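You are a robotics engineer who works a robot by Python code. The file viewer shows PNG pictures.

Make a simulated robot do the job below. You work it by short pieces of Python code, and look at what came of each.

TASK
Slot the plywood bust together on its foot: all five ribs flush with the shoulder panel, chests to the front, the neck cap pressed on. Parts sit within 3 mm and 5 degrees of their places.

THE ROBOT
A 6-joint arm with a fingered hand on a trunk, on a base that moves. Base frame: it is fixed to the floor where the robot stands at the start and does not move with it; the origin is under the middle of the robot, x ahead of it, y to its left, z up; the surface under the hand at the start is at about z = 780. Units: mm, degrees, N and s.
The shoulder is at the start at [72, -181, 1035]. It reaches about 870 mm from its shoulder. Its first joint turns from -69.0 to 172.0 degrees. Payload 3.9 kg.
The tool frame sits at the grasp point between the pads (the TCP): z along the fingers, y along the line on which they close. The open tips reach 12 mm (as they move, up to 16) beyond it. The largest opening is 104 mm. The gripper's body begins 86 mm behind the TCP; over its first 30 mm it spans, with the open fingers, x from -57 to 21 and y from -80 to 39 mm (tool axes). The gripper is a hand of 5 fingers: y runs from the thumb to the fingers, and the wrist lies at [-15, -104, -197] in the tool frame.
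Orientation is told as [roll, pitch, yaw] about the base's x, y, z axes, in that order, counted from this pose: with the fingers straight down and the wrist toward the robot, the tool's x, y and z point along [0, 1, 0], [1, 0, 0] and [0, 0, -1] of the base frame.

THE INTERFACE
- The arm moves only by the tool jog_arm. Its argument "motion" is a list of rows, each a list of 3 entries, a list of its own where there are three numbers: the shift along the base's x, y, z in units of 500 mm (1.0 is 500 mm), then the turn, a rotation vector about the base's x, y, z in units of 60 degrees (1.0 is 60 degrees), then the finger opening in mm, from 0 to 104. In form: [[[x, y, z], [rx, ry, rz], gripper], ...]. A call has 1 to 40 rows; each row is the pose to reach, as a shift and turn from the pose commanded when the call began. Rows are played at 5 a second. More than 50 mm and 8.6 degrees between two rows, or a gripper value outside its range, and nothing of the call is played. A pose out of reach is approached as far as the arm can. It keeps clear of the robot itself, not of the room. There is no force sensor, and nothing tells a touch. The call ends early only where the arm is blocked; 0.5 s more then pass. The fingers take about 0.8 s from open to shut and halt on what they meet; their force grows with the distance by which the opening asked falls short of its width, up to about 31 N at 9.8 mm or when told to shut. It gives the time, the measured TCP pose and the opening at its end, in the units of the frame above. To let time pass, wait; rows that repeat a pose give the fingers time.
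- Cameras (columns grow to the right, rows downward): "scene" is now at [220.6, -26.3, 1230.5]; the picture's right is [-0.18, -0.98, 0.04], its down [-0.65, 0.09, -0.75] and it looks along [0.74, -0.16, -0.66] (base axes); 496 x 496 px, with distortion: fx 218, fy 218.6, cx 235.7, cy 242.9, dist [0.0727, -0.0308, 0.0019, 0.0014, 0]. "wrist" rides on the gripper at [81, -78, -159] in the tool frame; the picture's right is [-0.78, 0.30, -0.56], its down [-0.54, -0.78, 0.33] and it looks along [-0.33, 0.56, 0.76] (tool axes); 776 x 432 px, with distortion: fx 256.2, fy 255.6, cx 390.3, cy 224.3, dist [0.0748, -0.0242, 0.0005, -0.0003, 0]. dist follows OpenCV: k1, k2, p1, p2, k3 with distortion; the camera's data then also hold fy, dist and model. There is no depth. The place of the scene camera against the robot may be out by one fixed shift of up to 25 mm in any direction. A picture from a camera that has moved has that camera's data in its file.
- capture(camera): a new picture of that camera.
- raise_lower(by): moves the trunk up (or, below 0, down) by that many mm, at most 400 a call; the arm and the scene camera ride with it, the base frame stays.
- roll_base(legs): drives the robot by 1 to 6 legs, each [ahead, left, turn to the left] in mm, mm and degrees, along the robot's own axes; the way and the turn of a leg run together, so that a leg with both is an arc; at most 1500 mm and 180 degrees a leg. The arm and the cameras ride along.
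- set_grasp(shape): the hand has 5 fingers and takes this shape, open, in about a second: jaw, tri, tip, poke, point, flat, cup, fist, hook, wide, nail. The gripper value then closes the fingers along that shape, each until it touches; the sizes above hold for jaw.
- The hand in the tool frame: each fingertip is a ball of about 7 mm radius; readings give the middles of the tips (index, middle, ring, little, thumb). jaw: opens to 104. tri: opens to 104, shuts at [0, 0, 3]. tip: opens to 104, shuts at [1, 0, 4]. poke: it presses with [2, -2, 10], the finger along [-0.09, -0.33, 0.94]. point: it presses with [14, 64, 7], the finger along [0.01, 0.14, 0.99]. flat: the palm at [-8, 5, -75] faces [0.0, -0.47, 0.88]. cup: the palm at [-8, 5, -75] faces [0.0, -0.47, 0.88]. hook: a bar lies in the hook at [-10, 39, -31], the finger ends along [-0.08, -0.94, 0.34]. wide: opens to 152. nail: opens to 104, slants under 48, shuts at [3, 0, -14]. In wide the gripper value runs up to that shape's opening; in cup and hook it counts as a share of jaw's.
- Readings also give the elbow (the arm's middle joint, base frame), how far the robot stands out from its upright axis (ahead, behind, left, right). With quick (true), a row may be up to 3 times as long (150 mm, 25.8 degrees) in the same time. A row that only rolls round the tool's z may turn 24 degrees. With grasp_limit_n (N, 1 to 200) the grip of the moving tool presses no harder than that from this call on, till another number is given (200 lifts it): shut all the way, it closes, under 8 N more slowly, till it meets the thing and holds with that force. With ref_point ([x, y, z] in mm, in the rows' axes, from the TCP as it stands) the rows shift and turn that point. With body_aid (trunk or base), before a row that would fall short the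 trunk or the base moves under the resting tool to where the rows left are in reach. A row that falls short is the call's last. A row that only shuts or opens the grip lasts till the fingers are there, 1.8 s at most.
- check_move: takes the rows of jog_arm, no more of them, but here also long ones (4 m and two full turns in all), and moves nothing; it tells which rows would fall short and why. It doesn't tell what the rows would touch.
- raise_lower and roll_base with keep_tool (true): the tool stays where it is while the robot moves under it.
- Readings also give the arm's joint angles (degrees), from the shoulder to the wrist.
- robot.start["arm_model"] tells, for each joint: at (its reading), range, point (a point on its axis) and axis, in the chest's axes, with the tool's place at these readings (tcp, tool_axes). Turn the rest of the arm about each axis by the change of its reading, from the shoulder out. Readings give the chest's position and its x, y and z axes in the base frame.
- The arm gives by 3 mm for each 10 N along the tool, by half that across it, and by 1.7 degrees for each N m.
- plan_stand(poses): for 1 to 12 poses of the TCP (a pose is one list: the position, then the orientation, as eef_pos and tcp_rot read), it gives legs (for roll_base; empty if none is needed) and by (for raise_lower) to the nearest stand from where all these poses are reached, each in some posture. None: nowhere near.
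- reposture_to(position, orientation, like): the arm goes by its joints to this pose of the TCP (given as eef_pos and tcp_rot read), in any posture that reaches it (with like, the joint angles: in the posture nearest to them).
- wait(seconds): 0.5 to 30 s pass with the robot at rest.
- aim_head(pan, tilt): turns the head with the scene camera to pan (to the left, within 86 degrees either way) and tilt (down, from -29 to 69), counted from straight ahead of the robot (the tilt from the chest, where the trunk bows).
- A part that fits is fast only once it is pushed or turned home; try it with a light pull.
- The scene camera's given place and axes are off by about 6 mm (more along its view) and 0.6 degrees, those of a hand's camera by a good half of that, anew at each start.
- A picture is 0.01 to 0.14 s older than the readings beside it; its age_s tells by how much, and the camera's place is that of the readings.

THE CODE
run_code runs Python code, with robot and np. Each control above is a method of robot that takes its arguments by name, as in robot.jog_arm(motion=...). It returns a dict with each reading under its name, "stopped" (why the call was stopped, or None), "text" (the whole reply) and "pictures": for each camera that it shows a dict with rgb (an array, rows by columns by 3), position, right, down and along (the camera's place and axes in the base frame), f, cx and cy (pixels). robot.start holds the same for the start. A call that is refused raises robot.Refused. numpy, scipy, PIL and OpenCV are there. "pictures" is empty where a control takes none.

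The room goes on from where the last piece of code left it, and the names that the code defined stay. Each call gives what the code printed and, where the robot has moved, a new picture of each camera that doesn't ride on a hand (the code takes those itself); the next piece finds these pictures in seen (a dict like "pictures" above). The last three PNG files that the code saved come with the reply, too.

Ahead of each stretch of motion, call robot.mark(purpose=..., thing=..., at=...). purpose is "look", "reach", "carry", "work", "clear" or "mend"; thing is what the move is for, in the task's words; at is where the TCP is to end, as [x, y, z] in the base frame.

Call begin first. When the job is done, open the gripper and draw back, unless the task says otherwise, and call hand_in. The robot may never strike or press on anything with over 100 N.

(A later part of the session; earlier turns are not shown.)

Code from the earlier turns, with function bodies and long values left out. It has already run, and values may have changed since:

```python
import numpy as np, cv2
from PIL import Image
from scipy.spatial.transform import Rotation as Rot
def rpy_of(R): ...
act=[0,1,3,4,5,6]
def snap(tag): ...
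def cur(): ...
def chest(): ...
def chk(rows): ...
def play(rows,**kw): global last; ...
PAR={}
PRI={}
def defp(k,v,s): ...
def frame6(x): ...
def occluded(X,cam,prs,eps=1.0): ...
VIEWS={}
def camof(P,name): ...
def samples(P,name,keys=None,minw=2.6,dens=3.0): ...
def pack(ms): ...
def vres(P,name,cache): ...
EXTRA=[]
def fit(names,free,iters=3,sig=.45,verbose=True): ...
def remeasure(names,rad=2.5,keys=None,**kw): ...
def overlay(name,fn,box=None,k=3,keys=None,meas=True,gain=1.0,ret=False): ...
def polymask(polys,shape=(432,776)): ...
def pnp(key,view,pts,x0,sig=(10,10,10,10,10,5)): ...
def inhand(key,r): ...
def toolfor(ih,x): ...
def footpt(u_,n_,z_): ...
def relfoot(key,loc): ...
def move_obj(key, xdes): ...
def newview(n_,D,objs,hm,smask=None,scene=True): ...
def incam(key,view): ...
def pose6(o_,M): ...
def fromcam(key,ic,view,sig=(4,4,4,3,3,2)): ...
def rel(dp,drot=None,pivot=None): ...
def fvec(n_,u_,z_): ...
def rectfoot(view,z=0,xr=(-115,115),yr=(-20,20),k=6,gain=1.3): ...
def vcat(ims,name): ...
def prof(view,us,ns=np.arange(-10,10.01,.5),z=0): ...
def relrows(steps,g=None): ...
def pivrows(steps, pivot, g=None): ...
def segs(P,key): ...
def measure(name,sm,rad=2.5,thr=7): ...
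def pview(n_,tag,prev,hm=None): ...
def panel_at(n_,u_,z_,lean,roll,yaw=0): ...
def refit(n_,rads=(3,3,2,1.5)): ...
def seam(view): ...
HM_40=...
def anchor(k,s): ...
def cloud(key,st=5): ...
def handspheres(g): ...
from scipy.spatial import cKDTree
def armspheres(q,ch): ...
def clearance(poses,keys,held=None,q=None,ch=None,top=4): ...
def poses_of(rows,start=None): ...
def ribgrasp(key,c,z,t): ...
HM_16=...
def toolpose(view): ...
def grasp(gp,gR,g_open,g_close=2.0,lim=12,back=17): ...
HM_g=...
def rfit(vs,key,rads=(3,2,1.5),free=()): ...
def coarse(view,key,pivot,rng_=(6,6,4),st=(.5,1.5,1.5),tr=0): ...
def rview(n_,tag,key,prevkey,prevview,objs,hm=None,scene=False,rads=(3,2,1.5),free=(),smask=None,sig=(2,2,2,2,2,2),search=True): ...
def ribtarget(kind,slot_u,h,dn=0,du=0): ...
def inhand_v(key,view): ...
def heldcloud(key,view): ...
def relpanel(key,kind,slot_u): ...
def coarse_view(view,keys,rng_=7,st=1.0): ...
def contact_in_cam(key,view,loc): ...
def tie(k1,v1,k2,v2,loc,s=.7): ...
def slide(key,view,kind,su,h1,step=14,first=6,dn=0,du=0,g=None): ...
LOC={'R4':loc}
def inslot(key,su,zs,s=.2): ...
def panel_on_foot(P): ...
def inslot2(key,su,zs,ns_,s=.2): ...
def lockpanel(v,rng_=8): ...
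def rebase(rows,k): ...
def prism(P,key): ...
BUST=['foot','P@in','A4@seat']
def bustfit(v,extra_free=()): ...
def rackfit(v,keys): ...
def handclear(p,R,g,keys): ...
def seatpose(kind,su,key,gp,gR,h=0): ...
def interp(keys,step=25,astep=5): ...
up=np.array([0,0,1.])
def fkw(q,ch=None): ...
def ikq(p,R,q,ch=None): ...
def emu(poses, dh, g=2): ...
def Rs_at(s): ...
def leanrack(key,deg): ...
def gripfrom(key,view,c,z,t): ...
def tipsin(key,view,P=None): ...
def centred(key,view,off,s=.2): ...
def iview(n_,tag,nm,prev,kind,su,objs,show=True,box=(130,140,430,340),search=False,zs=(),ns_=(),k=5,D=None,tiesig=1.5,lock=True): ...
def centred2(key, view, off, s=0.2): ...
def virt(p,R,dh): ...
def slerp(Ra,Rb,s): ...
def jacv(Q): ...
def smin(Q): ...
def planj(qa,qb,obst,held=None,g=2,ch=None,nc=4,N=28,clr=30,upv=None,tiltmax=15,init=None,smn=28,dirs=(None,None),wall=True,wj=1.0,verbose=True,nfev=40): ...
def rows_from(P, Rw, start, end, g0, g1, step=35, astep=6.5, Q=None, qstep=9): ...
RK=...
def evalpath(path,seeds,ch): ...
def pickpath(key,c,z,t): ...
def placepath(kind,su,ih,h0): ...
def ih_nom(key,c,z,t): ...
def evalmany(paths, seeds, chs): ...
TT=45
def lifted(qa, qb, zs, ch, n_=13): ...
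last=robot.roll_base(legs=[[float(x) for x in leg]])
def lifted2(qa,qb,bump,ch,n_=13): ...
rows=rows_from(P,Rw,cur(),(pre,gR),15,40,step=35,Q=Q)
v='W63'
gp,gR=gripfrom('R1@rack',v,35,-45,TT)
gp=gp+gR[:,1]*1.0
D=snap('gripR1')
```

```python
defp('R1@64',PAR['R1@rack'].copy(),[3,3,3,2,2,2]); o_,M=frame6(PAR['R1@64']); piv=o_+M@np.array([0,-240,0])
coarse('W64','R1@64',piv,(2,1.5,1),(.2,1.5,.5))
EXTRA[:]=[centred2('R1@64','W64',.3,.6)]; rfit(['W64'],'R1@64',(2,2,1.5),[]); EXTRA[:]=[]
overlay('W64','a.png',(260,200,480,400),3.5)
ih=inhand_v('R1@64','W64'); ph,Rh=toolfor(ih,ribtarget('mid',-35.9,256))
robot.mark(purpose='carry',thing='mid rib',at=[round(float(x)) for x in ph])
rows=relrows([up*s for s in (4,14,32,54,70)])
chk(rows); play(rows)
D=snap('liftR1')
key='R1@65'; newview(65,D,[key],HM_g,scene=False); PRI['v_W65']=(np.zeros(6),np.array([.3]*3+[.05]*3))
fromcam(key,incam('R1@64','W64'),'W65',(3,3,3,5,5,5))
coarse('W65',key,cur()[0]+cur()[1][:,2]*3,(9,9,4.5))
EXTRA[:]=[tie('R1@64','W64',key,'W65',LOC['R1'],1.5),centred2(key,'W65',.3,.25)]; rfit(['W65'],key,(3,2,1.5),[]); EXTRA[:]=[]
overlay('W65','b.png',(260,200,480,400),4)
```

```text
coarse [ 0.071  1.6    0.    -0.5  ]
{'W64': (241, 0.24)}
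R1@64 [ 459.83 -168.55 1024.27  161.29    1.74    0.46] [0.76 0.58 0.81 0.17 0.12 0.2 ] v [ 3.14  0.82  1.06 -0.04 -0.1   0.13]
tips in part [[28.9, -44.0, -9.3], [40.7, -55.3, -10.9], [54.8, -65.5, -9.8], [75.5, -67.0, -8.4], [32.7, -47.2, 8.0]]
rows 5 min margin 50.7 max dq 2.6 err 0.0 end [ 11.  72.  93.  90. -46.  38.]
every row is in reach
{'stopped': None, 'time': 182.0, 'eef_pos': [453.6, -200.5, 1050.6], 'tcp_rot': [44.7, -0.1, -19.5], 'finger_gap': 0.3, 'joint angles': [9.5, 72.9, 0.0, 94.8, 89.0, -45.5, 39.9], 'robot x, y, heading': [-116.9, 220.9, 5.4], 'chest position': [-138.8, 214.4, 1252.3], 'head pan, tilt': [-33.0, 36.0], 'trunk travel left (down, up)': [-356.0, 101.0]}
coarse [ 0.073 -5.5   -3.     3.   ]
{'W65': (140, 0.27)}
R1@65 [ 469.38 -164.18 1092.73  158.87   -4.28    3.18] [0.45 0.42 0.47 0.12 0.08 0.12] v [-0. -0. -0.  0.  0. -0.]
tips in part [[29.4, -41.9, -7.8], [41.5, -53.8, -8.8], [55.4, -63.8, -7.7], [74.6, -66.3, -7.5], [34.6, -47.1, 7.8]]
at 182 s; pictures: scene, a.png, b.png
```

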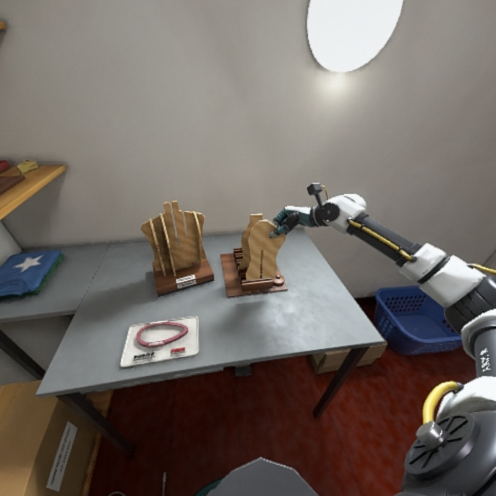

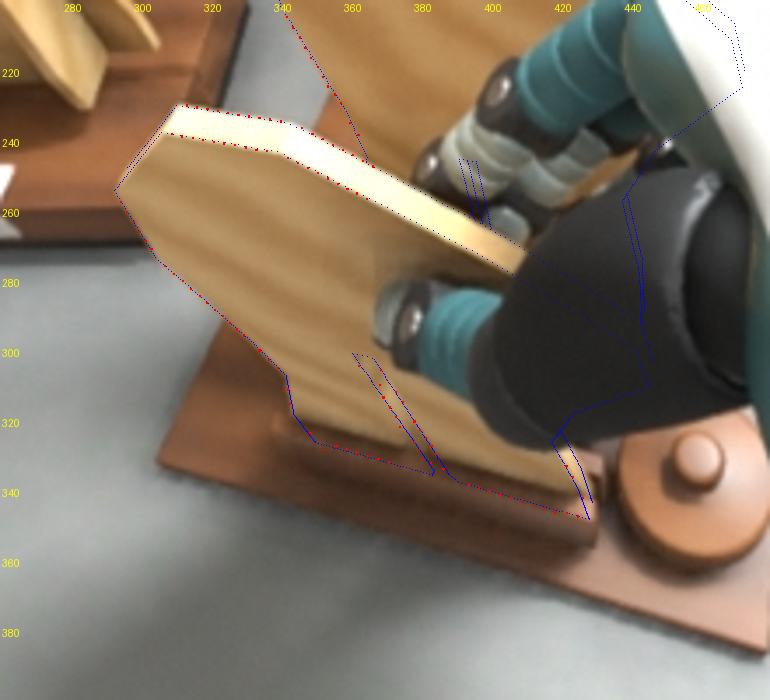

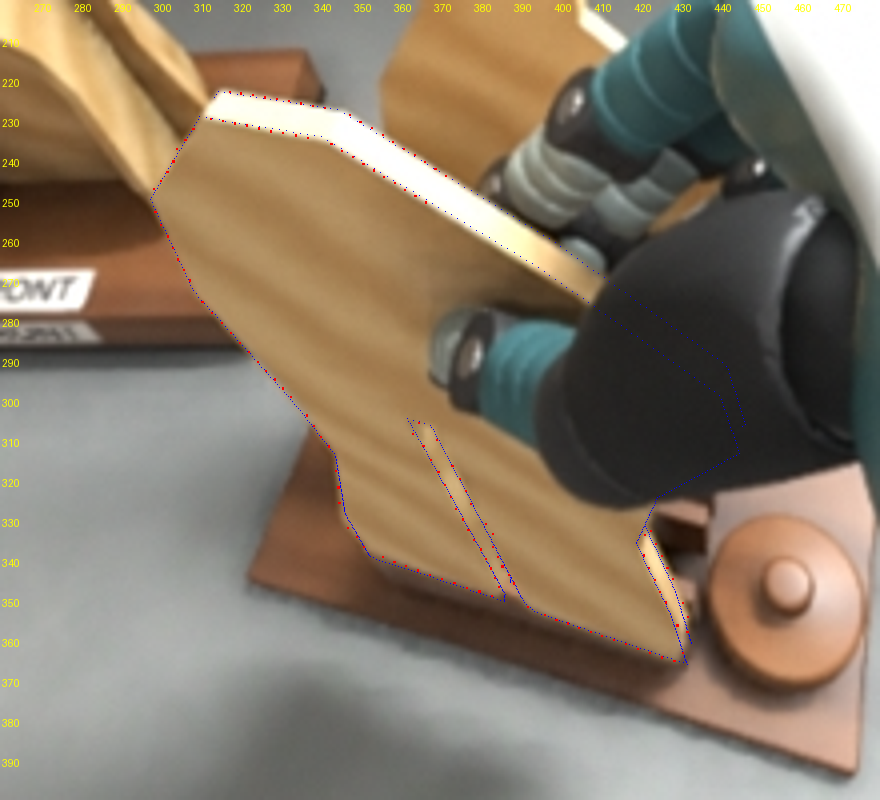

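```python
ih=inhand_v('R1@65','W65'); held=heldcloud('R1@65','W65'); ph,Rh=toolfor(ih,ribtarget('mid',-35.9,258,du=-3)); print(ph.round(1),np.round(rpy_of(Rh),1))
qn=np.array(last['joint angles'])[act]; ch=chest(); qb,e=ikq(ph,Rh,[77,-10,48,-58,-84,106]); print(qb.round(0),e)
ini=lifted(qn,qb,[0,.55,.95,1.1,1.1,1],ch)
Q,P,Rw=planj(qn,qb,BUST+['R3@rack'],held,upv=ih[1][:,1],tiltmax=15,dirs=(up,None),clr=28,nfev=30,init=ini)
for i in range(0,120,17): print(Q[i].round(0),P[i].round(0),np.round(rpy_of(Rw[i])),smin(Q[i]).round(0))
rows=rows_from(P,Rw,cur(),(ph,Rh),2,2,step=32,Q=Q); chk(rows); clearance(poses_of(rows),BUST+['R3@rack'],held,top=6)
for r in poses_of(rows)[-6:]: clearance([r],BUST,held,q=qb,top=2)
```

```text
[ 621.2   23.9 1291.3] [ 49.3  -4.5 -93.9]
[ 78. -10.  49. -55. -88. 106.] 4.664264066978173e-13
cost 570 len 410 clear 14 smin 33 margin 13
[ 10.  73.  95.  89. -46.  40.] [ 452. -197. 1054.] [ 45.  -0. -19.] [-35.]
[ 19.  69.  99.  74. -59.  56.] [ 464. -193. 1099.] [ 42.   3. -27.] [-37.]
[ 34.  55.  99.  54. -75.  65.] [ 495. -179. 1149.] [ 43.   2. -36.] [-54.]
[ 48.  39.  97.  31. -87.  69.] [ 532. -155. 1203.] [ 46.  -0. -47.] [-74.]
[ 59.  23.  92.   6. -92.  72.] [ 559. -124. 1249.] [ 48.  -1. -59.] [-91.]
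[ 66.   9.  83. -18. -93.  77.] [ 579.  -83. 1278.] [ 49.  -1. -71.] [-106.]
[ 72.  -2.  69. -38. -90.  88.] [ 601.  -33. 1290.] [ 49.  -2. -83.] [-101.]
[ 78. -10.  49. -55. -88. 106.] [ 621.   24. 1291.] [ 49.  -5. -94.] [-74.]
rows 19 min margin 13.1 max dq 8.6 err 0.0 end [ 78. -10.  49. -55. -88. 106.]
every row is in reach
joint margin 13 [('P@in', (14.1, 'held', 18)), ('A2@seat', (27.6, 'held', 13)), ('R3@rack', (30.8, 'held', 6)), ('A5@seat', (71.1, 'held', 18)), ('table', (78.0, 'held', 0)), ('A4@seat', (109.3, 'held', 18))] q [ 78. -10.  49. -55. -88. 106.]
joint margin 23 [('A2@seat', (27.6, 'held', 0)), ('P@in', (28.4, 'held', 0))] q [ 68.   6.  80. -24. -92.  80.]
joint margin 24 [('A2@seat', (28.3, 'held', 0)), ('P@in', (30.1, 'held', 0))] q [ 70.   1.  74. -33. -91.  84.]
joint margin 20 [('P@in', (27.1, 'held', 0)), ('A2@seat', (30.4, 'held', 0))] q [ 73.  -3.  66. -41. -89.  90.]
joint margin 16 [('P@in', (22.3, 'held', 0)), ('A2@seat', (33.4, 'held', 0))] q [ 76.  -7.  58. -49. -88.  98.]
joint margin 14 [('P@in', (18.2, 'held', 0)), ('A2@seat', (38.6, 'held', 0))] q [ 78.  -9.  52. -54. -88. 103.]
joint margin 13 [('P@in', (14.1, 'held', 0)), ('A2@seat', (41.2, 'held', 0))] q [ 78. -10.  49. -55. -88. 106.]
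at 182 s; pictures: scene
```

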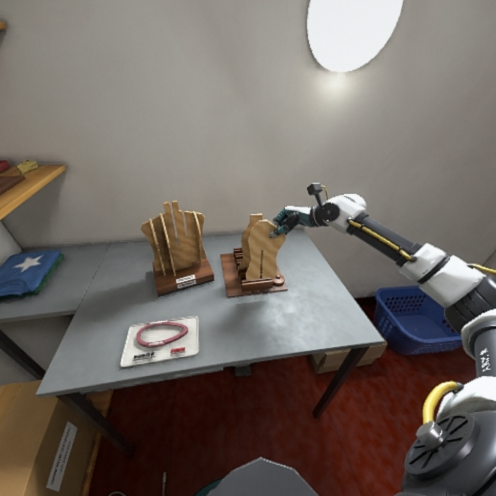

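```python
play(rows)
iview(66,'hovR1','R1',65,'mid',-35.9,BUST,search=True,box=(280,200,500,432),k=4.5)
```

```text
{'stopped': None, 'time': 186.3, 'eef_pos': [622.4, 26.5, 1289.4], 'tcp_rot': [49.5, -4.4, -93.8], 'finger_gap': 0.0, 'joint angles': [78.0, -10.2, 0.0, 50.1, -55.5, -88.1, 105.4], 'robot x, y, heading': [-116.9, 220.9, 5.4], 'chest position': [-136.8, 217.1, 1251.3], 'head pan, tilt': [-33.0, 36.0], 'trunk travel left (down, up)': [-356.0, 101.0]}
coarse view W66 [ 0.108 -0.02   5.3    7.96 ]
coarse [0.076 1.5   2.    0.5  ]
{'W66': (241, 0.24)}
R1@66 [ 657.82   27.69 1333.5    86.25    2.1    -1.59] [0.94 0.87 0.9  0.2  0.11 0.15] v [-0.03  0.33  0.92 -0.1   0.03  0.04]
P@in [674.23  59.18 839.73  -5.63  -1.45   0.  ]
foot [675.05  59.4   -5.78 819.69]
tips in part [[28.9, -41.0, -7.6], [40.5, -53.7, -9.1], [54.0, -65.3, -8.5], [73.9, -66.1, -8.5], [32.9, -45.4, 8.5]]
bottom u -5.6 n 0.1 z 254.1 | top u 3.0 n -0.7  above seat 255.2 | rot about u,z,n [-0.2  1.9 -2.1]
at 186 s; pictures: scene, b.png
```

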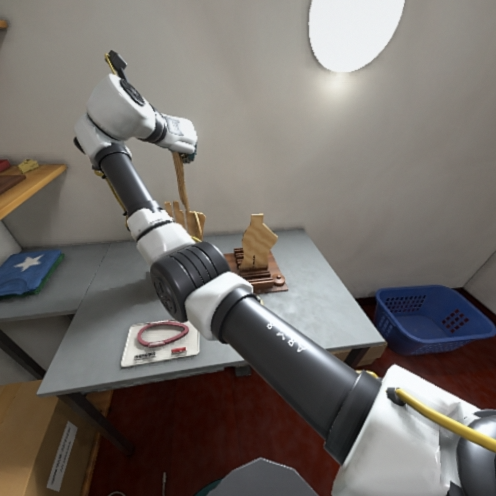

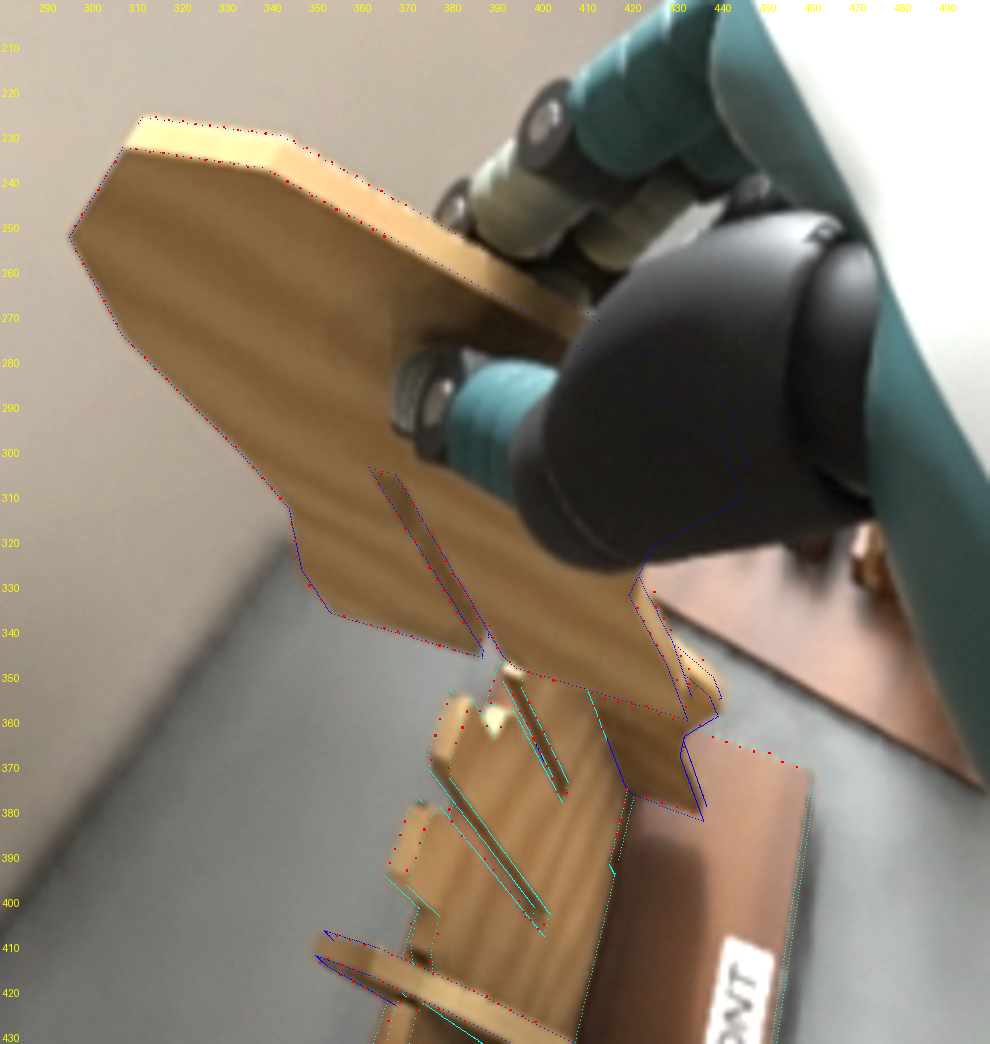

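```python
rows=slide('R1@66','W66','mid',-35.9,216,step=11,first=8)
chk(rows); play(rows)
iview(67,'inR1','R1',66,'mid',-35.9,BUST,search=True,box=(280,200,500,432),k=4.5)
```

```text
bottom u -5.6 n 0.1 z 254.1 | top u 3.0 n -0.7  above seat 255.2 | rot about u,z,n [-0.2  1.9 -2.1]
rows 7 min margin 13.1 max dq 1.5 err 0.0 end [ 74. -10.  51. -55. -88. 110.]
every row is in reach
{'stopped': None, 'time': 188.1, 'eef_pos': [623.4, 24.3, 1251.9], 'tcp_rot': [49.5, -2.5, -95.3], 'finger_gap': 0.4, 'joint angles': [73.9, -10.0, 0.0, 51.8, -55.4, -87.8, 108.9], 'robot x, y, heading': [-116.9, 220.9, 5.4], 'chest position': [-136.8, 217.1, 1251.3], 'head pan, tilt': [-33.0, 36.0], 'trunk travel left (down, up)': [-356.0, 101.0]}
coarse view W67 [ 0.107 -0.02   3.97   5.3  ]
coarse [ 0.071 -0.5   -1.     2.   ]
{'W67': (242, 0.22)}
R1@67 [ 658.46   21.2  1293.98   83.64   -0.68    0.33] [0.93 0.85 0.91 0.21 0.12 0.17] v [-0.06  0.36  0.68 -0.03  0.03  0.02]
P@in [674.18  59.23 839.66  -5.71  -1.47  -0.  ]
foot [675.    59.42  -5.81 819.71]
tips in part [[29.0, -42.5, -6.2], [38.6, -52.8, -8.3], [51.7, -64.8, -8.2], [70.8, -65.5, -8.9], [31.9, -45.7, 7.4]]
bottom u -0.6 n -7.7 z 214.6 | top u -3.5 n -0.2  above seat 215.8 | rot about u,z,n [ 1.8 -0.7  0.7]
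at 188 s; pictures: scene, b.png
```

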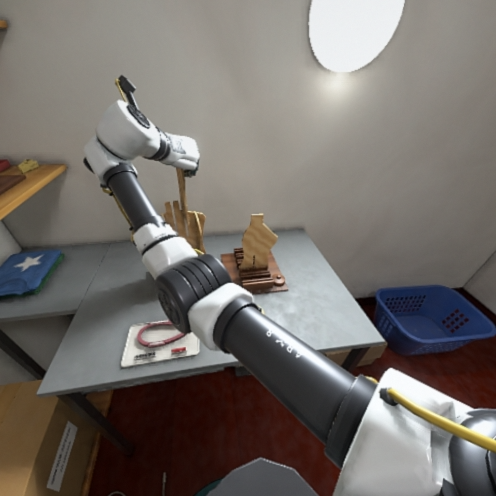

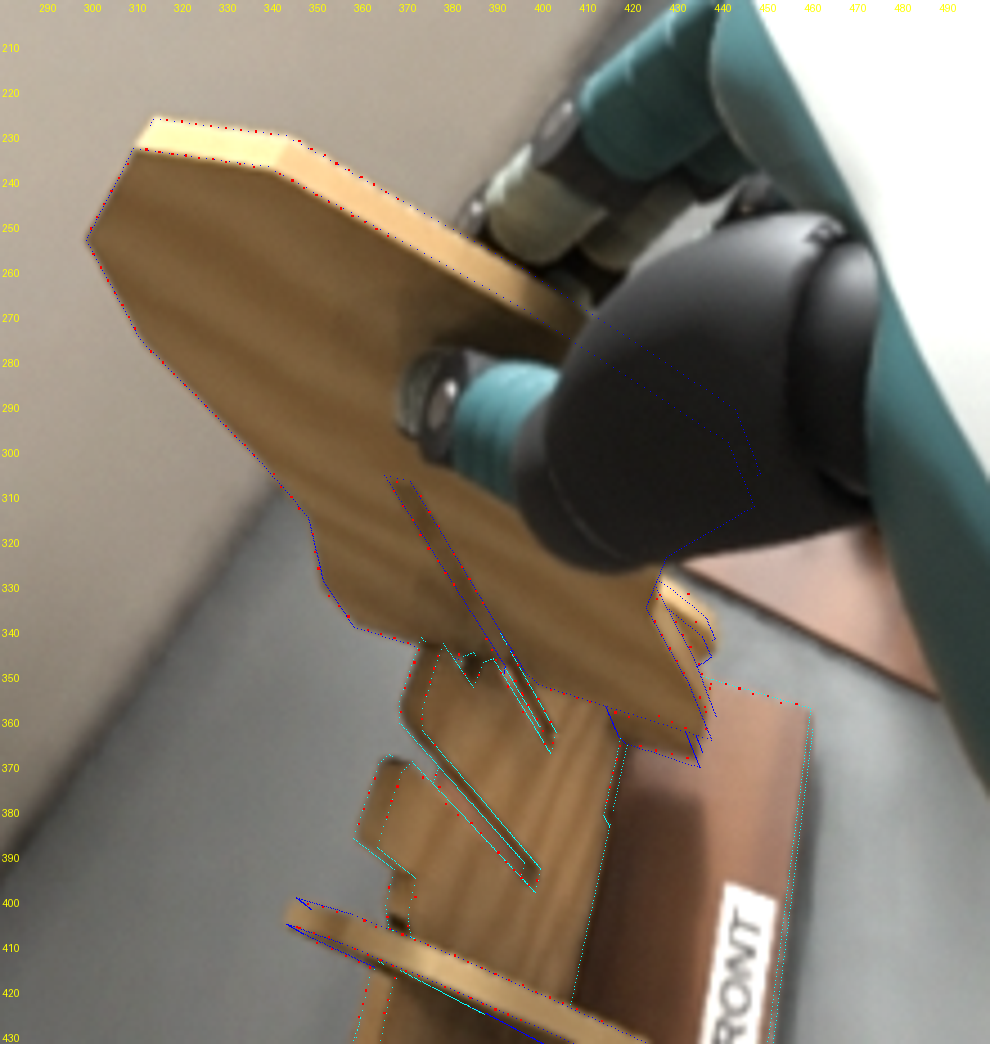

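```python
for n_ in (53,54,55,56,57,58,64,65,66,67):
    k=('R5@%d' if n_<60 else 'R1@%d')%n_; ih=inhand_v(k,'W%d'%n_); print(n_,VIEWS['W%d'%n_]['r']['fingertips'],Rot.from_matrix(ih[1]).as_euler('yxz',degrees=True).round(1))
```

```text
53 [[5.4, 6.2, 4.5], [-10.9, 6.5, 4.3], [-27.3, 3.7, 0.1], [-41.9, 4.0, -12.1], [1.3, -10.4, 2.4]] [ 92.2 -35.  -81.4]
54 [[5.4, 6.2, 4.5], [-10.9, 6.5, 4.3], [-26.9, 2.7, 0.9], [-41.9, 4.0, -12.1], [1.3, -10.4, 2.4]] [ 93.5 -34.7 -80.2]
55 [[5.4, 6.2, 4.5], [-10.9, 6.5, 4.3], [-26.9, 2.7, 0.9], [-41.9, 4.0, -12.1], [-0.5, -9.2, 2.8]] [ 93.3 -33.7 -80.2]
56 [[5.4, 6.2, 4.5], [-10.9, 6.5, 4.3], [-26.9, 2.7, 0.9], [-41.9, 4.0, -12.1], [-0.5, -9.2, 2.8]] [ 94.2 -33.4 -79.3]
57 [[5.4, 6.2, 4.5], [-10.9, 6.5, 4.3], [-26.9, 2.7, 0.9], [-41.9, 4.0, -12.1], [-0.5, -9.2, 2.8]] [ 94.  -33.1 -79.6]
58 [[5.4, 6.2, 4.5], [-10.9, 6.5, 4.3], [-27.1, 4.2, -0.6], [-41.9, 4.0, -12.1], [-0.5, -9.2, 2.8]] [ 94.2 -33.  -79.4]
64 [[5.9, 5.0, 4.0], [-10.4, 7.0, 3.6], [-27.6, 6.3, 0.8], [-43.3, 5.1, -12.9], [0.5, -12.2, 3.7]] [ 89.1 -44.8 -92. ]
65 [[6.5, 6.5, 4.4], [-10.5, 6.2, 3.4], [-27.1, 4.0, -0.2], [-41.8, 3.0, -12.8], [0.4, -9.6, 3.5]] [ 92.4 -42.1 -84. ]
66 [[6.7, 5.3, 3.5], [-10.5, 6.2, 3.4], [-28.1, 5.1, 1.1], [-42.0, 5.0, -13.1], [1.3, -11.0, 3.0]] [ 92.1 -42.  -86.8]
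67 [[3.7, 4.8, 4.1], [-10.5, 6.2, 3.4], [-28.1, 5.1, 1.1], [-41.0, 5.4, -13.0], [0.1, -9.0, 3.6]] [ 91.6 -40.1 -85.8]
at 188 s; pictures: none, as the robot has not moved
```

```python
rows=slide('R1@67','W67','mid',-35.9,143,step=15,first=16,du=0.5)
chk(rows); play(rows)
iview(68,'midR1','R1',67,'mid',-35.9,BUST,search=True,box=(280,200,500,432),k=4.5)
```

```text
bottom u -0.6 n -7.7 z 214.6 | top u -3.5 n -0.2  above seat 215.8 | rot about u,z,n [ 1.8 -0.7  0.7]
rows 10 min margin 12.8 max dq 1.7 err 0.0 end [ 64. -10.  56. -58. -81. 114.]
every row is in reach
{'stopped': None, 'time': 191.2, 'eef_pos': [628.7, 28.0, 1178.4], 'tcp_rot': [50.9, -3.2, -95.0], 'finger_gap': 0.4, 'joint angles': [64.2, -10.5, 0.0, 55.1, -57.9, -82.0, 113.9], 'robot x, y, heading': [-116.9, 220.9, 5.4], 'chest position': [-136.9, 217.2, 1251.3], 'head pan, tilt': [-33.0, 36.0], 'trunk travel left (down, up)': [-356.0, 101.0]}
coarse view W68 [ 0.104 -0.02  -0.02  -2.68 ]
coarse [0.074 1.    2.    0.5  ]
{'W68': (269, 0.22)}
R1@68 [ 662.06   28.45 1224.65   84.68    1.52   -1.09] [0.91 0.82 0.72 0.2  0.12 0.18] v [-0.24  0.55  0.59 -0.05  0.02 -0.04]
P@in [674.14  59.29 839.52  -5.65  -1.32   0.12]
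foot [674.94  59.39  -5.77 819.72]
tips in part [[26.2, -44.1, -7.3], [37.7, -56.3, -8.8], [50.8, -68.3, -8.2], [70.4, -70.3, -8.3], [30.7, -47.7, 8.7]]
bottom u -2.0 n -1.0 z 145.4 | top u 4.8 n -0.1  above seat 146.6 | rot about u,z,n [ 0.2  0.3 -1.6]
at 191 s; pictures: scene, b.png
```

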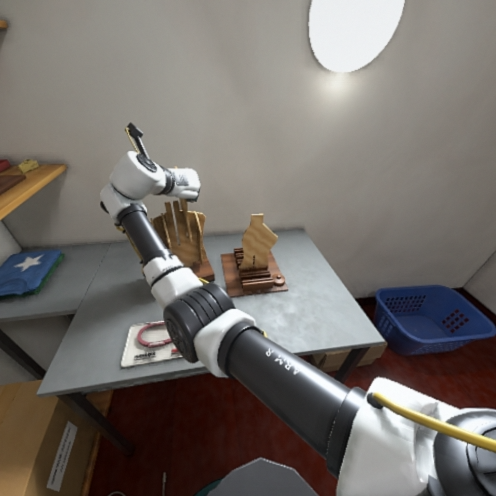

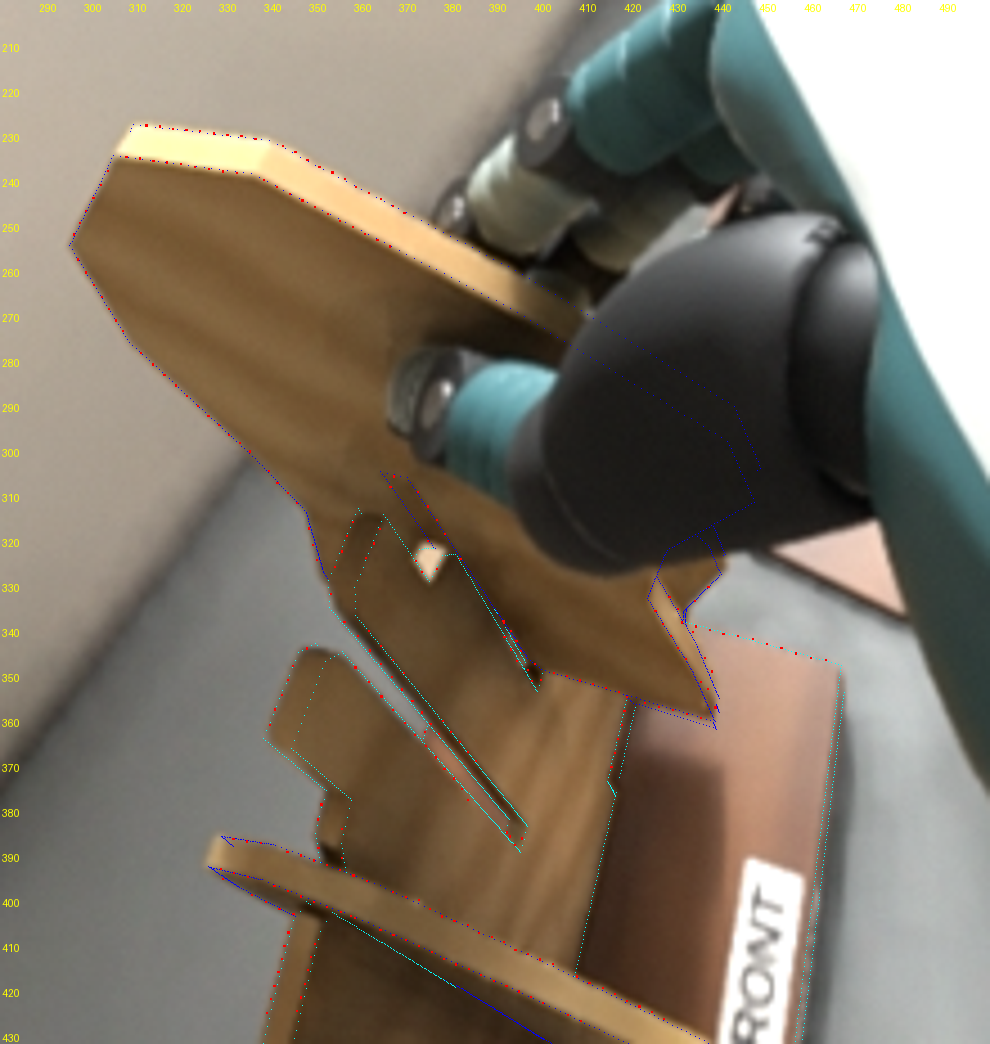

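```python
oP,MP=frame6(PAR['P@in']); U,Z,Nn=MP[:,0],MP[:,1],MP[:,2]; pt,Rt=toolpose('W68')
for n_ in (66,67,68):
    ih=inhand_v('R1@%d'%n_,'W%d'%n_); tp,tR=toolfor(ih,ribtarget('mid',-35.9,146.6)); print(n_,((tp-pt)@MP).round(1),(Rot.from_matrix(tR@Rt.T).as_rotvec(degrees=True)@MP).round(1))
```

```text
66 [-3.5  2.2 -2.2] [ 1.7 -0.7  0.9]
67 [-2.5  3.2 -0.7] [-0.2  0.4  0.1]
68 [-3.3 -0.2  0.3] [-0.2 -0.3  1.6]
at 191 s; pictures: none, as the robot has not moved
```

```python
d=-3.1*U+0.3*Nn; rv=MP@np.array([-.1,-.1,1.0])
rows=relrows([(d*.6-Z*2,rv*.6),(d-Z*6,rv),(d-Z*13,rv),(d-Z*22,rv),(d-Z*32,rv),(d-Z*42,rv),(d-Z*50,rv),(d-Z*55,rv)])
chk(rows); play(rows)
iview(69,'engR1','R1',68,'mid',-35.9,BUST,search=True,box=(280,200,500,432),k=4.5)
```

```text
rows 8 min margin 13.0 max dq 1.0 err 0.0 end [ 59. -10.  55. -58. -78. 119.]
every row is in reach
{'stopped': None, 'time': 193.3, 'eef_pos': [628.6, 24.6, 1123.1], 'tcp_rot': [51.1, -1.9, -95.1], 'finger_gap': 0.0, 'joint angles': [58.6, -10.0, 0.0, 55.5, -58.1, -78.3, 118.4], 'robot x, y, heading': [-116.9, 220.9, 5.4], 'chest position': [-136.9, 217.1, 1251.3], 'head pan, tilt': [-33.0, 36.0], 'trunk travel left (down, up)': [-356.0, 101.0]}
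coarse view W69 [ 0.105 -0.02  -0.02  -0.02 ]
coarse [ 0.071 -1.5   -4.     0.5  ]
{'W69': (292, 0.25)}
R1@69 [ 662.25   21.64 1166.79   82.1    -0.91   -0.82] [0.89 0.78 0.65 0.21 0.13 0.19] v [ 0.26  0.8   1.09 -0.05 -0.05  0.08]
P@in [674.08  59.18 839.85  -5.6   -1.63   0.07]
foot [674.92  59.43  -5.79 819.74]
tips in part [[28.6, -43.9, -6.9], [38.2, -54.4, -9.6], [52.0, -66.3, -8.8], [71.4, -68.3, -10.3], [32.8, -46.3, 8.3]]
bottom u 1.2 n -2.0 z 87.1 | top u -2.2 n 1.2  above seat 88.4 | rot about u,z,n [ 0.8 -2.3  0.8]
at 193 s; pictures: scene, b.png
```

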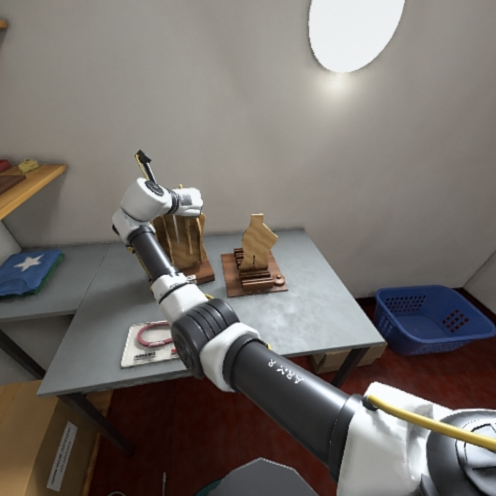

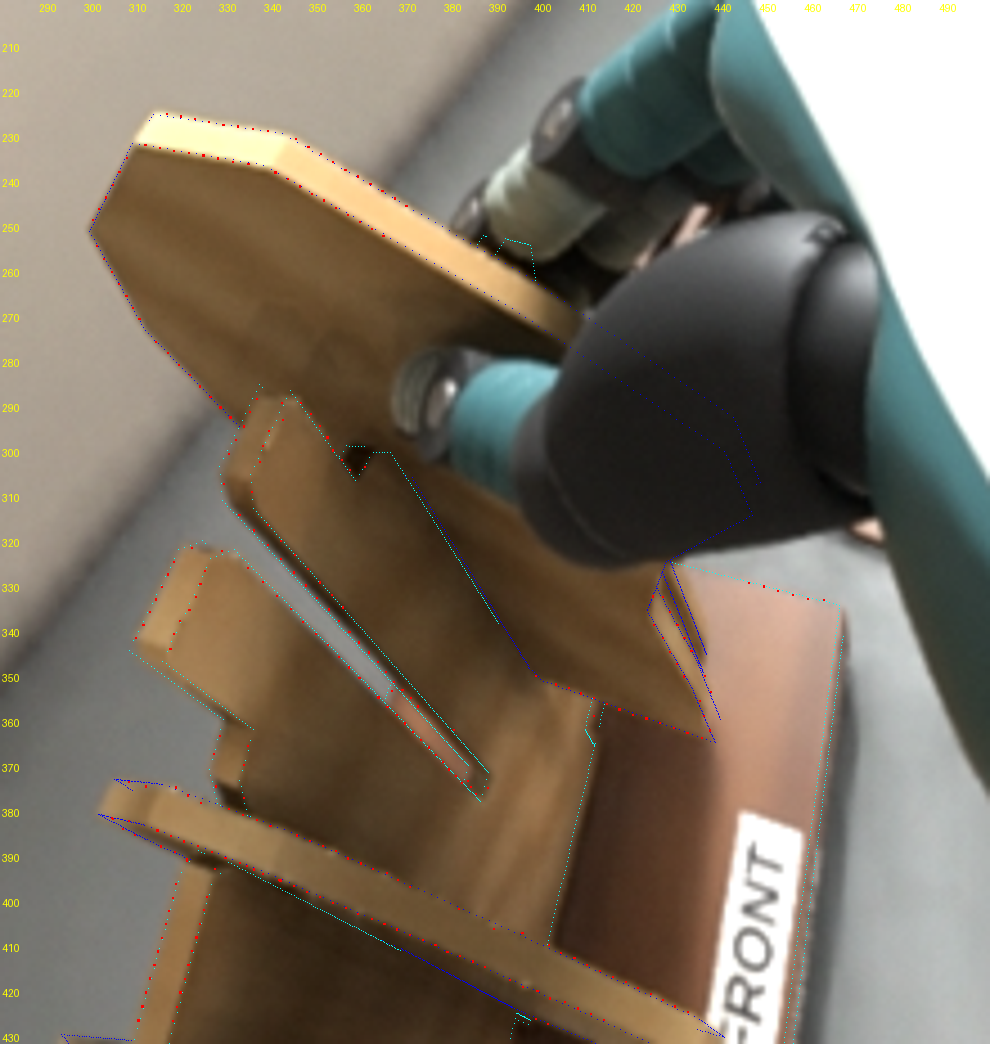

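```python
oP,MP=frame6(PAR['P@in']); U,Z,Nn=MP[:,0],MP[:,1],MP[:,2]
d=0.8*U-0.5*Nn; rv=MP@np.array([0,.8,-.3])
rows=relrows([(d*.6-Z*4,rv*.5)]+[(d-Z*s,rv) for s in (14,27,41,55,68,79,86,90)])
chk(rows); clearance(poses_of(rows),['P@in','A2@seat','A5@seat']); play(rows)
iview(70,'seatR1','R1',69,'mid',-35.9,BUST,search=True,box=(230,160,500,432),k=3.8,zs=(-20,-100),ns_=(-130,-230))
```

```text
rows 9 min margin 13.3 max dq 1.5 err 0.0 end [ 52.  -9.  51. -60. -71. 127.]
every row is in reach
joint margin 13 [('A2@seat', (7.9, 'index', 8)), ('P@in', (17.2, 'index', 7)), ('A5@seat', (33.1, 'thumbbase', 8)), ('table', (220.4, 'little', 8))] q [ 52.  -9.  51. -60. -71. 127.]
{'stopped': None, 'time': 195.5, 'eef_pos': [629.2, 24.2, 1033.9], 'tcp_rot': [51.3, -2.5, -94.1], 'finger_gap': 0.0, 'joint angles': [51.2, -9.1, 0.0, 51.7, -60.5, -70.5, 126.8], 'robot x, y, heading': [-116.8, 220.9, 5.4], 'chest position': [-136.8, 217.1, 1251.3], 'head pan, tilt': [-33.0, 36.0], 'trunk travel left (down, up)': [-356.0, 101.0]}
coarse view W70 [ 0.111 -0.02  -1.35  -1.35 ]
coarse [ 0.072  0.5   -1.    -1.   ]
{'W70': (635, 0.39)}
R1@70 [ 663.56   23.71 1079.09   84.12   -0.28   -1.67] [0.76 0.69 0.49 0.3  0.13 0.18] v [-0.27  0.32  0.41 -0.04 -0.04 -0.03]
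P@in [674.35  59.41 839.35  -5.7   -1.67   0.07]
foot [674.86  59.41  -5.73 819.74]
tips in part [[29.4, -44.0, -7.6], [39.2, -54.4, -10.1], [53.2, -66.2, -9.0], [72.6, -68.1, -10.1], [32.8, -46.8, 8.5]]
bottom u 0.5 n -0.2 z -0.1 | top u -0.4 n -0.2  above seat 1.2 | rot about u,z,n [ 0.  -0.2  0.2]
at 195 s; pictures: scene, b.png
```

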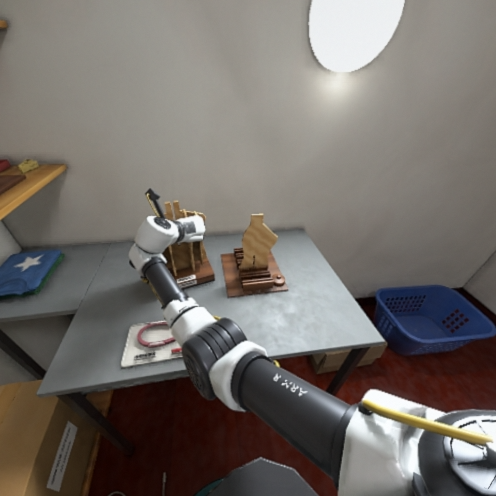

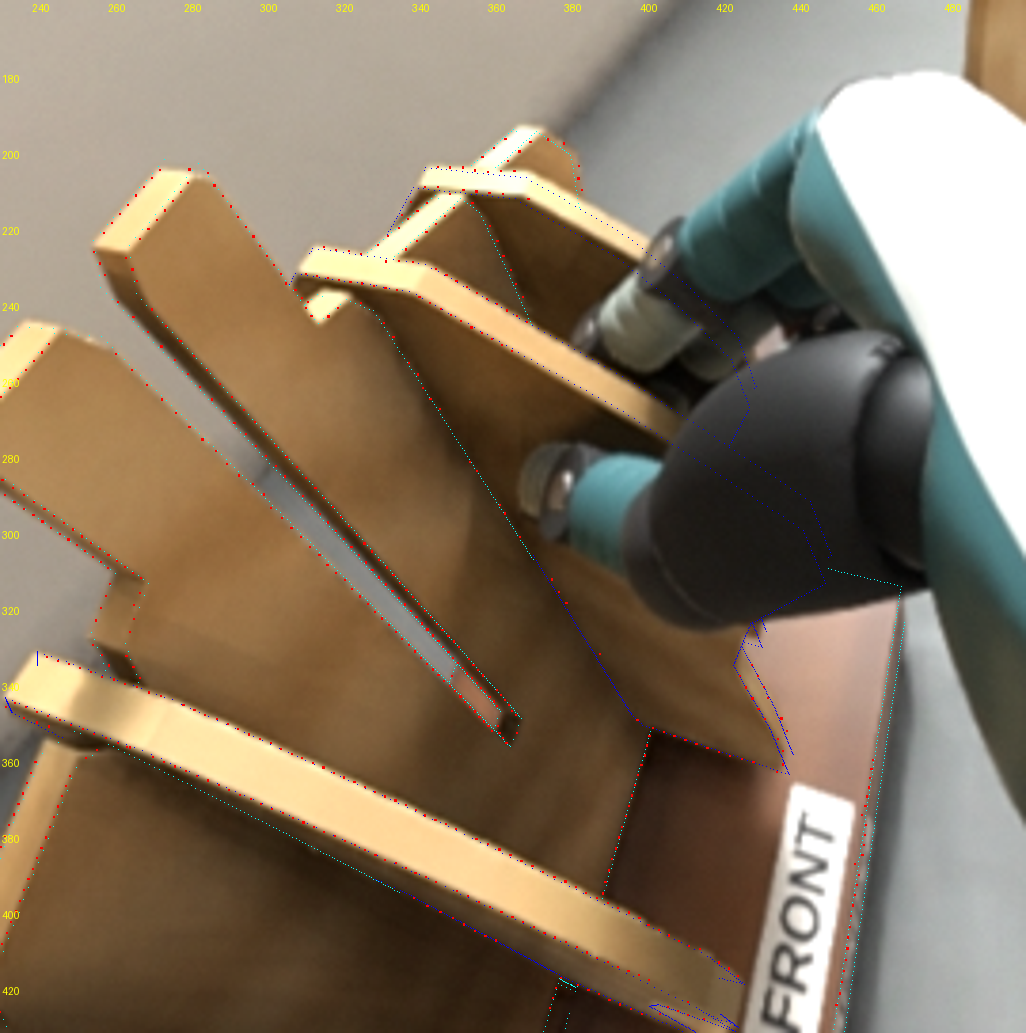

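```python
p,R=cur(); oP,MP=frame6(PAR['P@in']); U,Z,Nn=MP[:,0],MP[:,1],MP[:,2]
bk=-.6*Nn+.8*Z; pr=p-Z*2.5+U*1+bk*48
gp,gR=ribgrasp('R3@rack',32,-63,TT); pre=gp-gR[:,2]*45
qn=np.array(last['joint angles'])[act]; ch=chest(); qa,_=ikq(pr,R,qn); qb,e=ikq(pre,gR,[51,48,51,72,-70,10]); print(qa.round(0),qb.round(0),e)
OB=BUST+['A1@seat','R3@rack']
Q,P,Rw=planj(qa,qb,OB,None,g=28,ch=ch,clr=28,nfev=30,init=lifted2(qa,qb,60,ch),dirs=(bk,None))
for i in range(0,120,12): print(Q[i].round(0),P[i].round(0),np.round(rpy_of(Rw[i])),smin(Q[i]).round(0))
r2=rows_from(P,Rw,(pr,R),(pre,gR),14,40,step=35,Q=Q)
r1=relrows([-Z*2.5],g=2)+relrows([-Z*2.5+U*1],g=14)+relrows([-Z*2.5+U*1+bk*s for s in (7,25,48)],g=14)
rows=r1+[[list(map(float,np.array(a)+(pr-p)/500)),b,g] for a,b,g in r2]
print(len(rows)); chk(rows); clearance(poses_of(rows)[5:],OB,q=qa); clearance(poses_of(rows)[:5],['A2@seat','P@in'])
```

```text
[ 48. -11.  65. -60. -76. 118.] [ 48.  50.  54.  74. -70.  12.] 2.895247104561183e-13
cost 629 len 399 clear 22 smin 40 margin 12
[ 48. -11.  65. -60. -76. 118.] [ 600.   28. 1069.] [ 51.  -2. -94.] [-89.]
[ 45.  -8.  76. -48. -74. 108.] [ 594.   17. 1078.] [ 52.   1. -86.] [-95.]
[ 43.  -2.  83. -36. -73. 101.] [ 591.  -14. 1088.] [ 55.   3. -80.] [-96.]
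[ 42.   6.  87. -22. -71.  96.] [ 596.  -51. 1098.] [ 57.   3. -74.] [-98.]
[ 42.  15.  86.  -6. -67.  91.] [ 608.  -91. 1105.] [ 58.   3. -67.] [-100.]
[ 44.  25.  81.  11. -61.  83.] [ 619. -138. 1107.] [ 59.   4. -60.] [-96.]
[ 45.  34.  74.  29. -56.  73.] [ 618. -191. 1108.] [ 60.   4. -54.] [-80.]
[ 46.  41.  68.  45. -54.  60.] [ 603. -238. 1101.] [ 59.   4. -49.] [-64.]
[ 46.  46.  63.  59. -55.  45.] [ 579. -265. 1083.] [ 56.   2. -41.] [-54.]
[ 46.  49.  59.  69. -61.  27.] [ 552. -271. 1059.] [ 51.   0. -31.] [-46.]
25
rows 25 min margin 11.9 max dq 8.6 err 0.0 end [ 48.  50.  54.  74. -70.  12.]
every row is in reach
joint margin 12 [('A1@seat', (21.5, 'middle', 0)), ('R3@rack', (24.9, 'thumb', 15)), ('A2@seat', (33.4, 'index', 0)), ('P@in', (48.2, 'index', 0))] q [ 48.  50.  54.  74. -70.  12.]
joint margin 12 [('A2@seat', (3.1, 'middle', 1)), ('P@in', (18.4, 'index', 1)), ('table', (218.6, 'little', 0)), ('wall', (285.0, 'index', 1))] q [ 48. -11.  65. -60. -76. 118.]
at 195 s; pictures: scene
```

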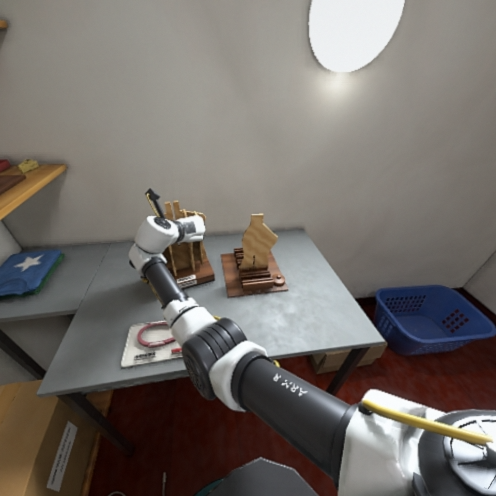

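```python
rows[0][0]=list(rows[1][0])
robot.mark(purpose='clear',thing='mid rib',at=[round(float(x)) for x in pr])
play(rows[:5])
D=snap('relR1'); BUST.append('A1@seat'); RK=['R3@rack']
robot.mark(purpose='reach',thing='centre rib',at=[round(float(x)) for x in gp])
play(rebase(rows,5))
newview(71,D,BUST,HM_16,scene=False); bustfit('W71',['A1@seat','A2@seat','A5@seat']); overlay('W71','a.png',(230,160,500,432),3.8,gain=1.1)
D=snap('preR3'); v='W72'; newview(72,D,RK+BUST,HM_40,scene=False)
overlay(v,'b.png',(20,60,520,432),2.4,meas=False)
```

```text
{'stopped': None, 'time': 197.7, 'eef_pos': [600.2, 27.1, 1065.5], 'tcp_rot': [51.1, -2.5, -94.1], 'finger_gap': 13.4, 'joint angles': [48.0, -11.3, 0.0, 64.3, -60.1, -75.9, 118.5], 'robot x, y, heading': [-116.9, 220.9, 5.4], 'chest position': [-137.2, 217.1, 1251.3], 'head pan, tilt': [-33.0, 36.0], 'trunk travel left (down, up)': [-356.0, 101.0]}
{'stopped': None, 'time': 202.1, 'eef_pos': [524.3, -260.8, 1036.9], 'tcp_rot': [44.9, 0.4, -18.9], 'finger_gap': 37.9, 'joint angles': [47.7, 49.7, 0.0, 56.0, 73.0, -70.0, 13.3], 'robot x, y, heading': [-116.9, 220.9, 5.4], 'chest position': [-138.6, 214.9, 1251.3], 'head pan, tilt': [-33.0, 36.0], 'trunk travel left (down, up)': [-356.0, 101.0]}
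coarse view W71 [ 0.108  1.31   1.31  -0.02 ]
{'W71': (540, 0.28)}
P [674.71  59.24 839.61  -5.54  -1.15   0.09] foot [674.75  59.34  -5.67 819.75] v [-0.6   0.41  0.06  0.01  0.01 -0.05] {'A1@seat': array([-0.86]), 'A2@seat': array([0.69]), 'A5@seat': array([0.11])}
at 202 s; pictures: scene, a.png, b.png
```

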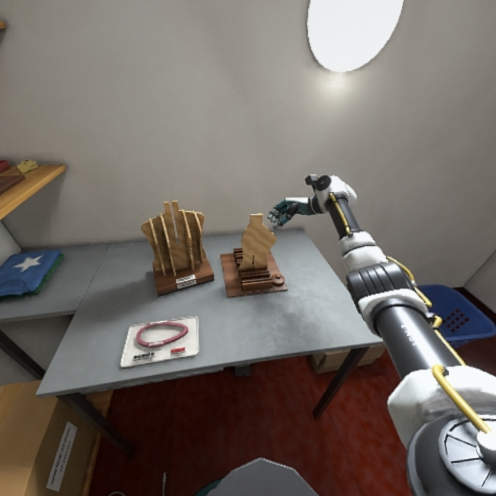

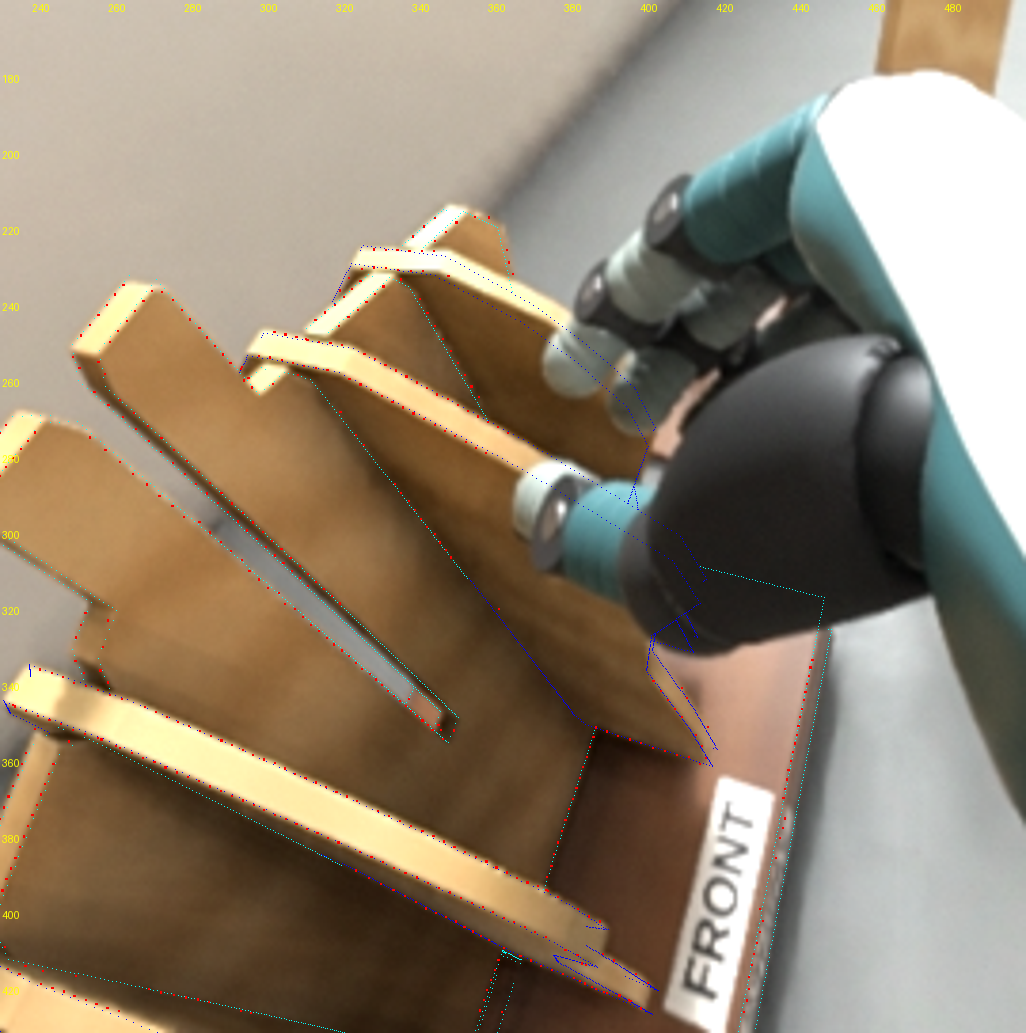

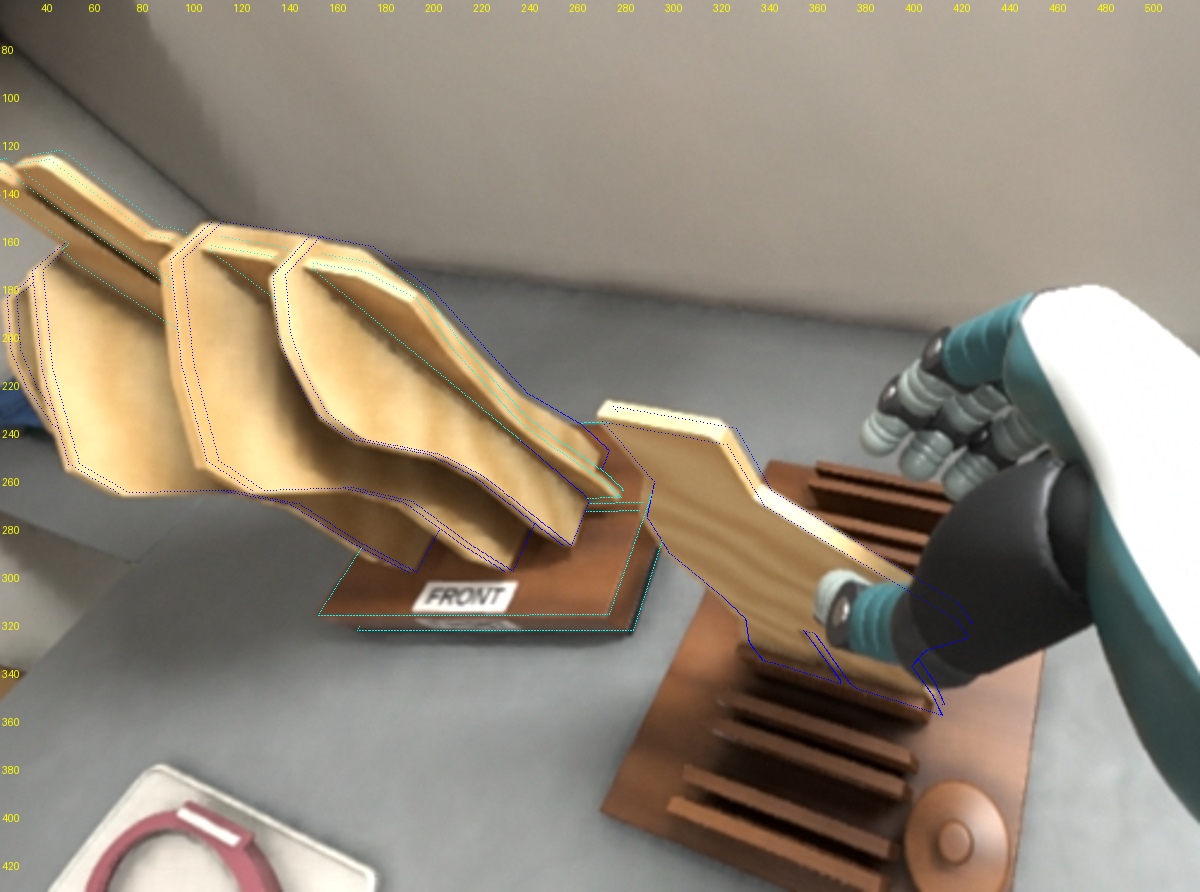

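```python
for k in ('A1@seat','A2@seat','A5@seat'): PAR[k][:]=0
PAR['P@in'][4]=-1.4
VIEWS[v]['objs']=RK[:]; coarse_view(v,['R3@rack'],4,1.0)
PRI['v_'+v]=(PAR['v_'+v]*.5,np.array([2,2,2,.3,.3,.3]))
anchor('R3@rack',[1.,1.,.2,.5,.5,.15])
for rad in (3,2,1.5): remeasure([v],rad); fit([v],RK+['v_'+v],2,verbose=rad<2)
print(PAR['R3@rack'].round(2),PAR['v_'+v].round(2),(toolpose(v)[0]-cur()[0]).round(1))
overlay(v,'b.png',(250,200,480,380),4.5)
gp,gR=gripfrom('R3@rack',v,31,-64,TT); print(gp.round(1),np.round(rpy_of(gR),1),(gR.T@(gp-cur()[0])).round(1))
ihn=ih_nom('R3@rack',31,-64,TT); ps,Rs_=toolfor(ihn,ribtarget('ctr',0,0)); TREES={k:cKDTree(cloud(k)) for k in BUST}
print(handclear(ps,Rs_,2,['P@in','A1@seat','A5@seat']),handclear(ps,Rs_,14,['A1@seat','A5@seat']))
o_,M=frame6(PAR['R3@rack']); g0,gR0=ribgrasp('R3@rack',31,-64,TT); print(((np.array([[6,7,4],[-11,7,4],[-27,8,0],[-42,10,-12],[0,-8,3]])@gR0.T+g0-o_)@M).round(0))
```

```text
coarse view W72 [0.112 2.    2.    4.   ]
{'W72': (121, 0.13)}
[ 545.79 -199.95 1066.41  161.1    -1.56    0.05] [ 2.29  1.82  0.88 -0.01 -0.12  0.09] [-0.9 -2.4 -2.2]
[ 535.  -226.3 1004.7] [ 45.1   0.1 -18.9] [ 2.7 -1.  48.3]
{'P@in': (13.8, 'index'), 'A1@seat': (7.5, 'ring'), 'A5@seat': (6.8, 'thumb')} {'A1@seat': (2.9, 'ring'), 'A5@seat': (1.8, 'thumb')}
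[[ 24. -62.  -7.]
 [ 36. -74.  -7.]
 [ 50. -83.  -9.]
 [ 69. -85. -11.]
 [ 29. -66.   8.]]
at 202 s; pictures: b.png
```

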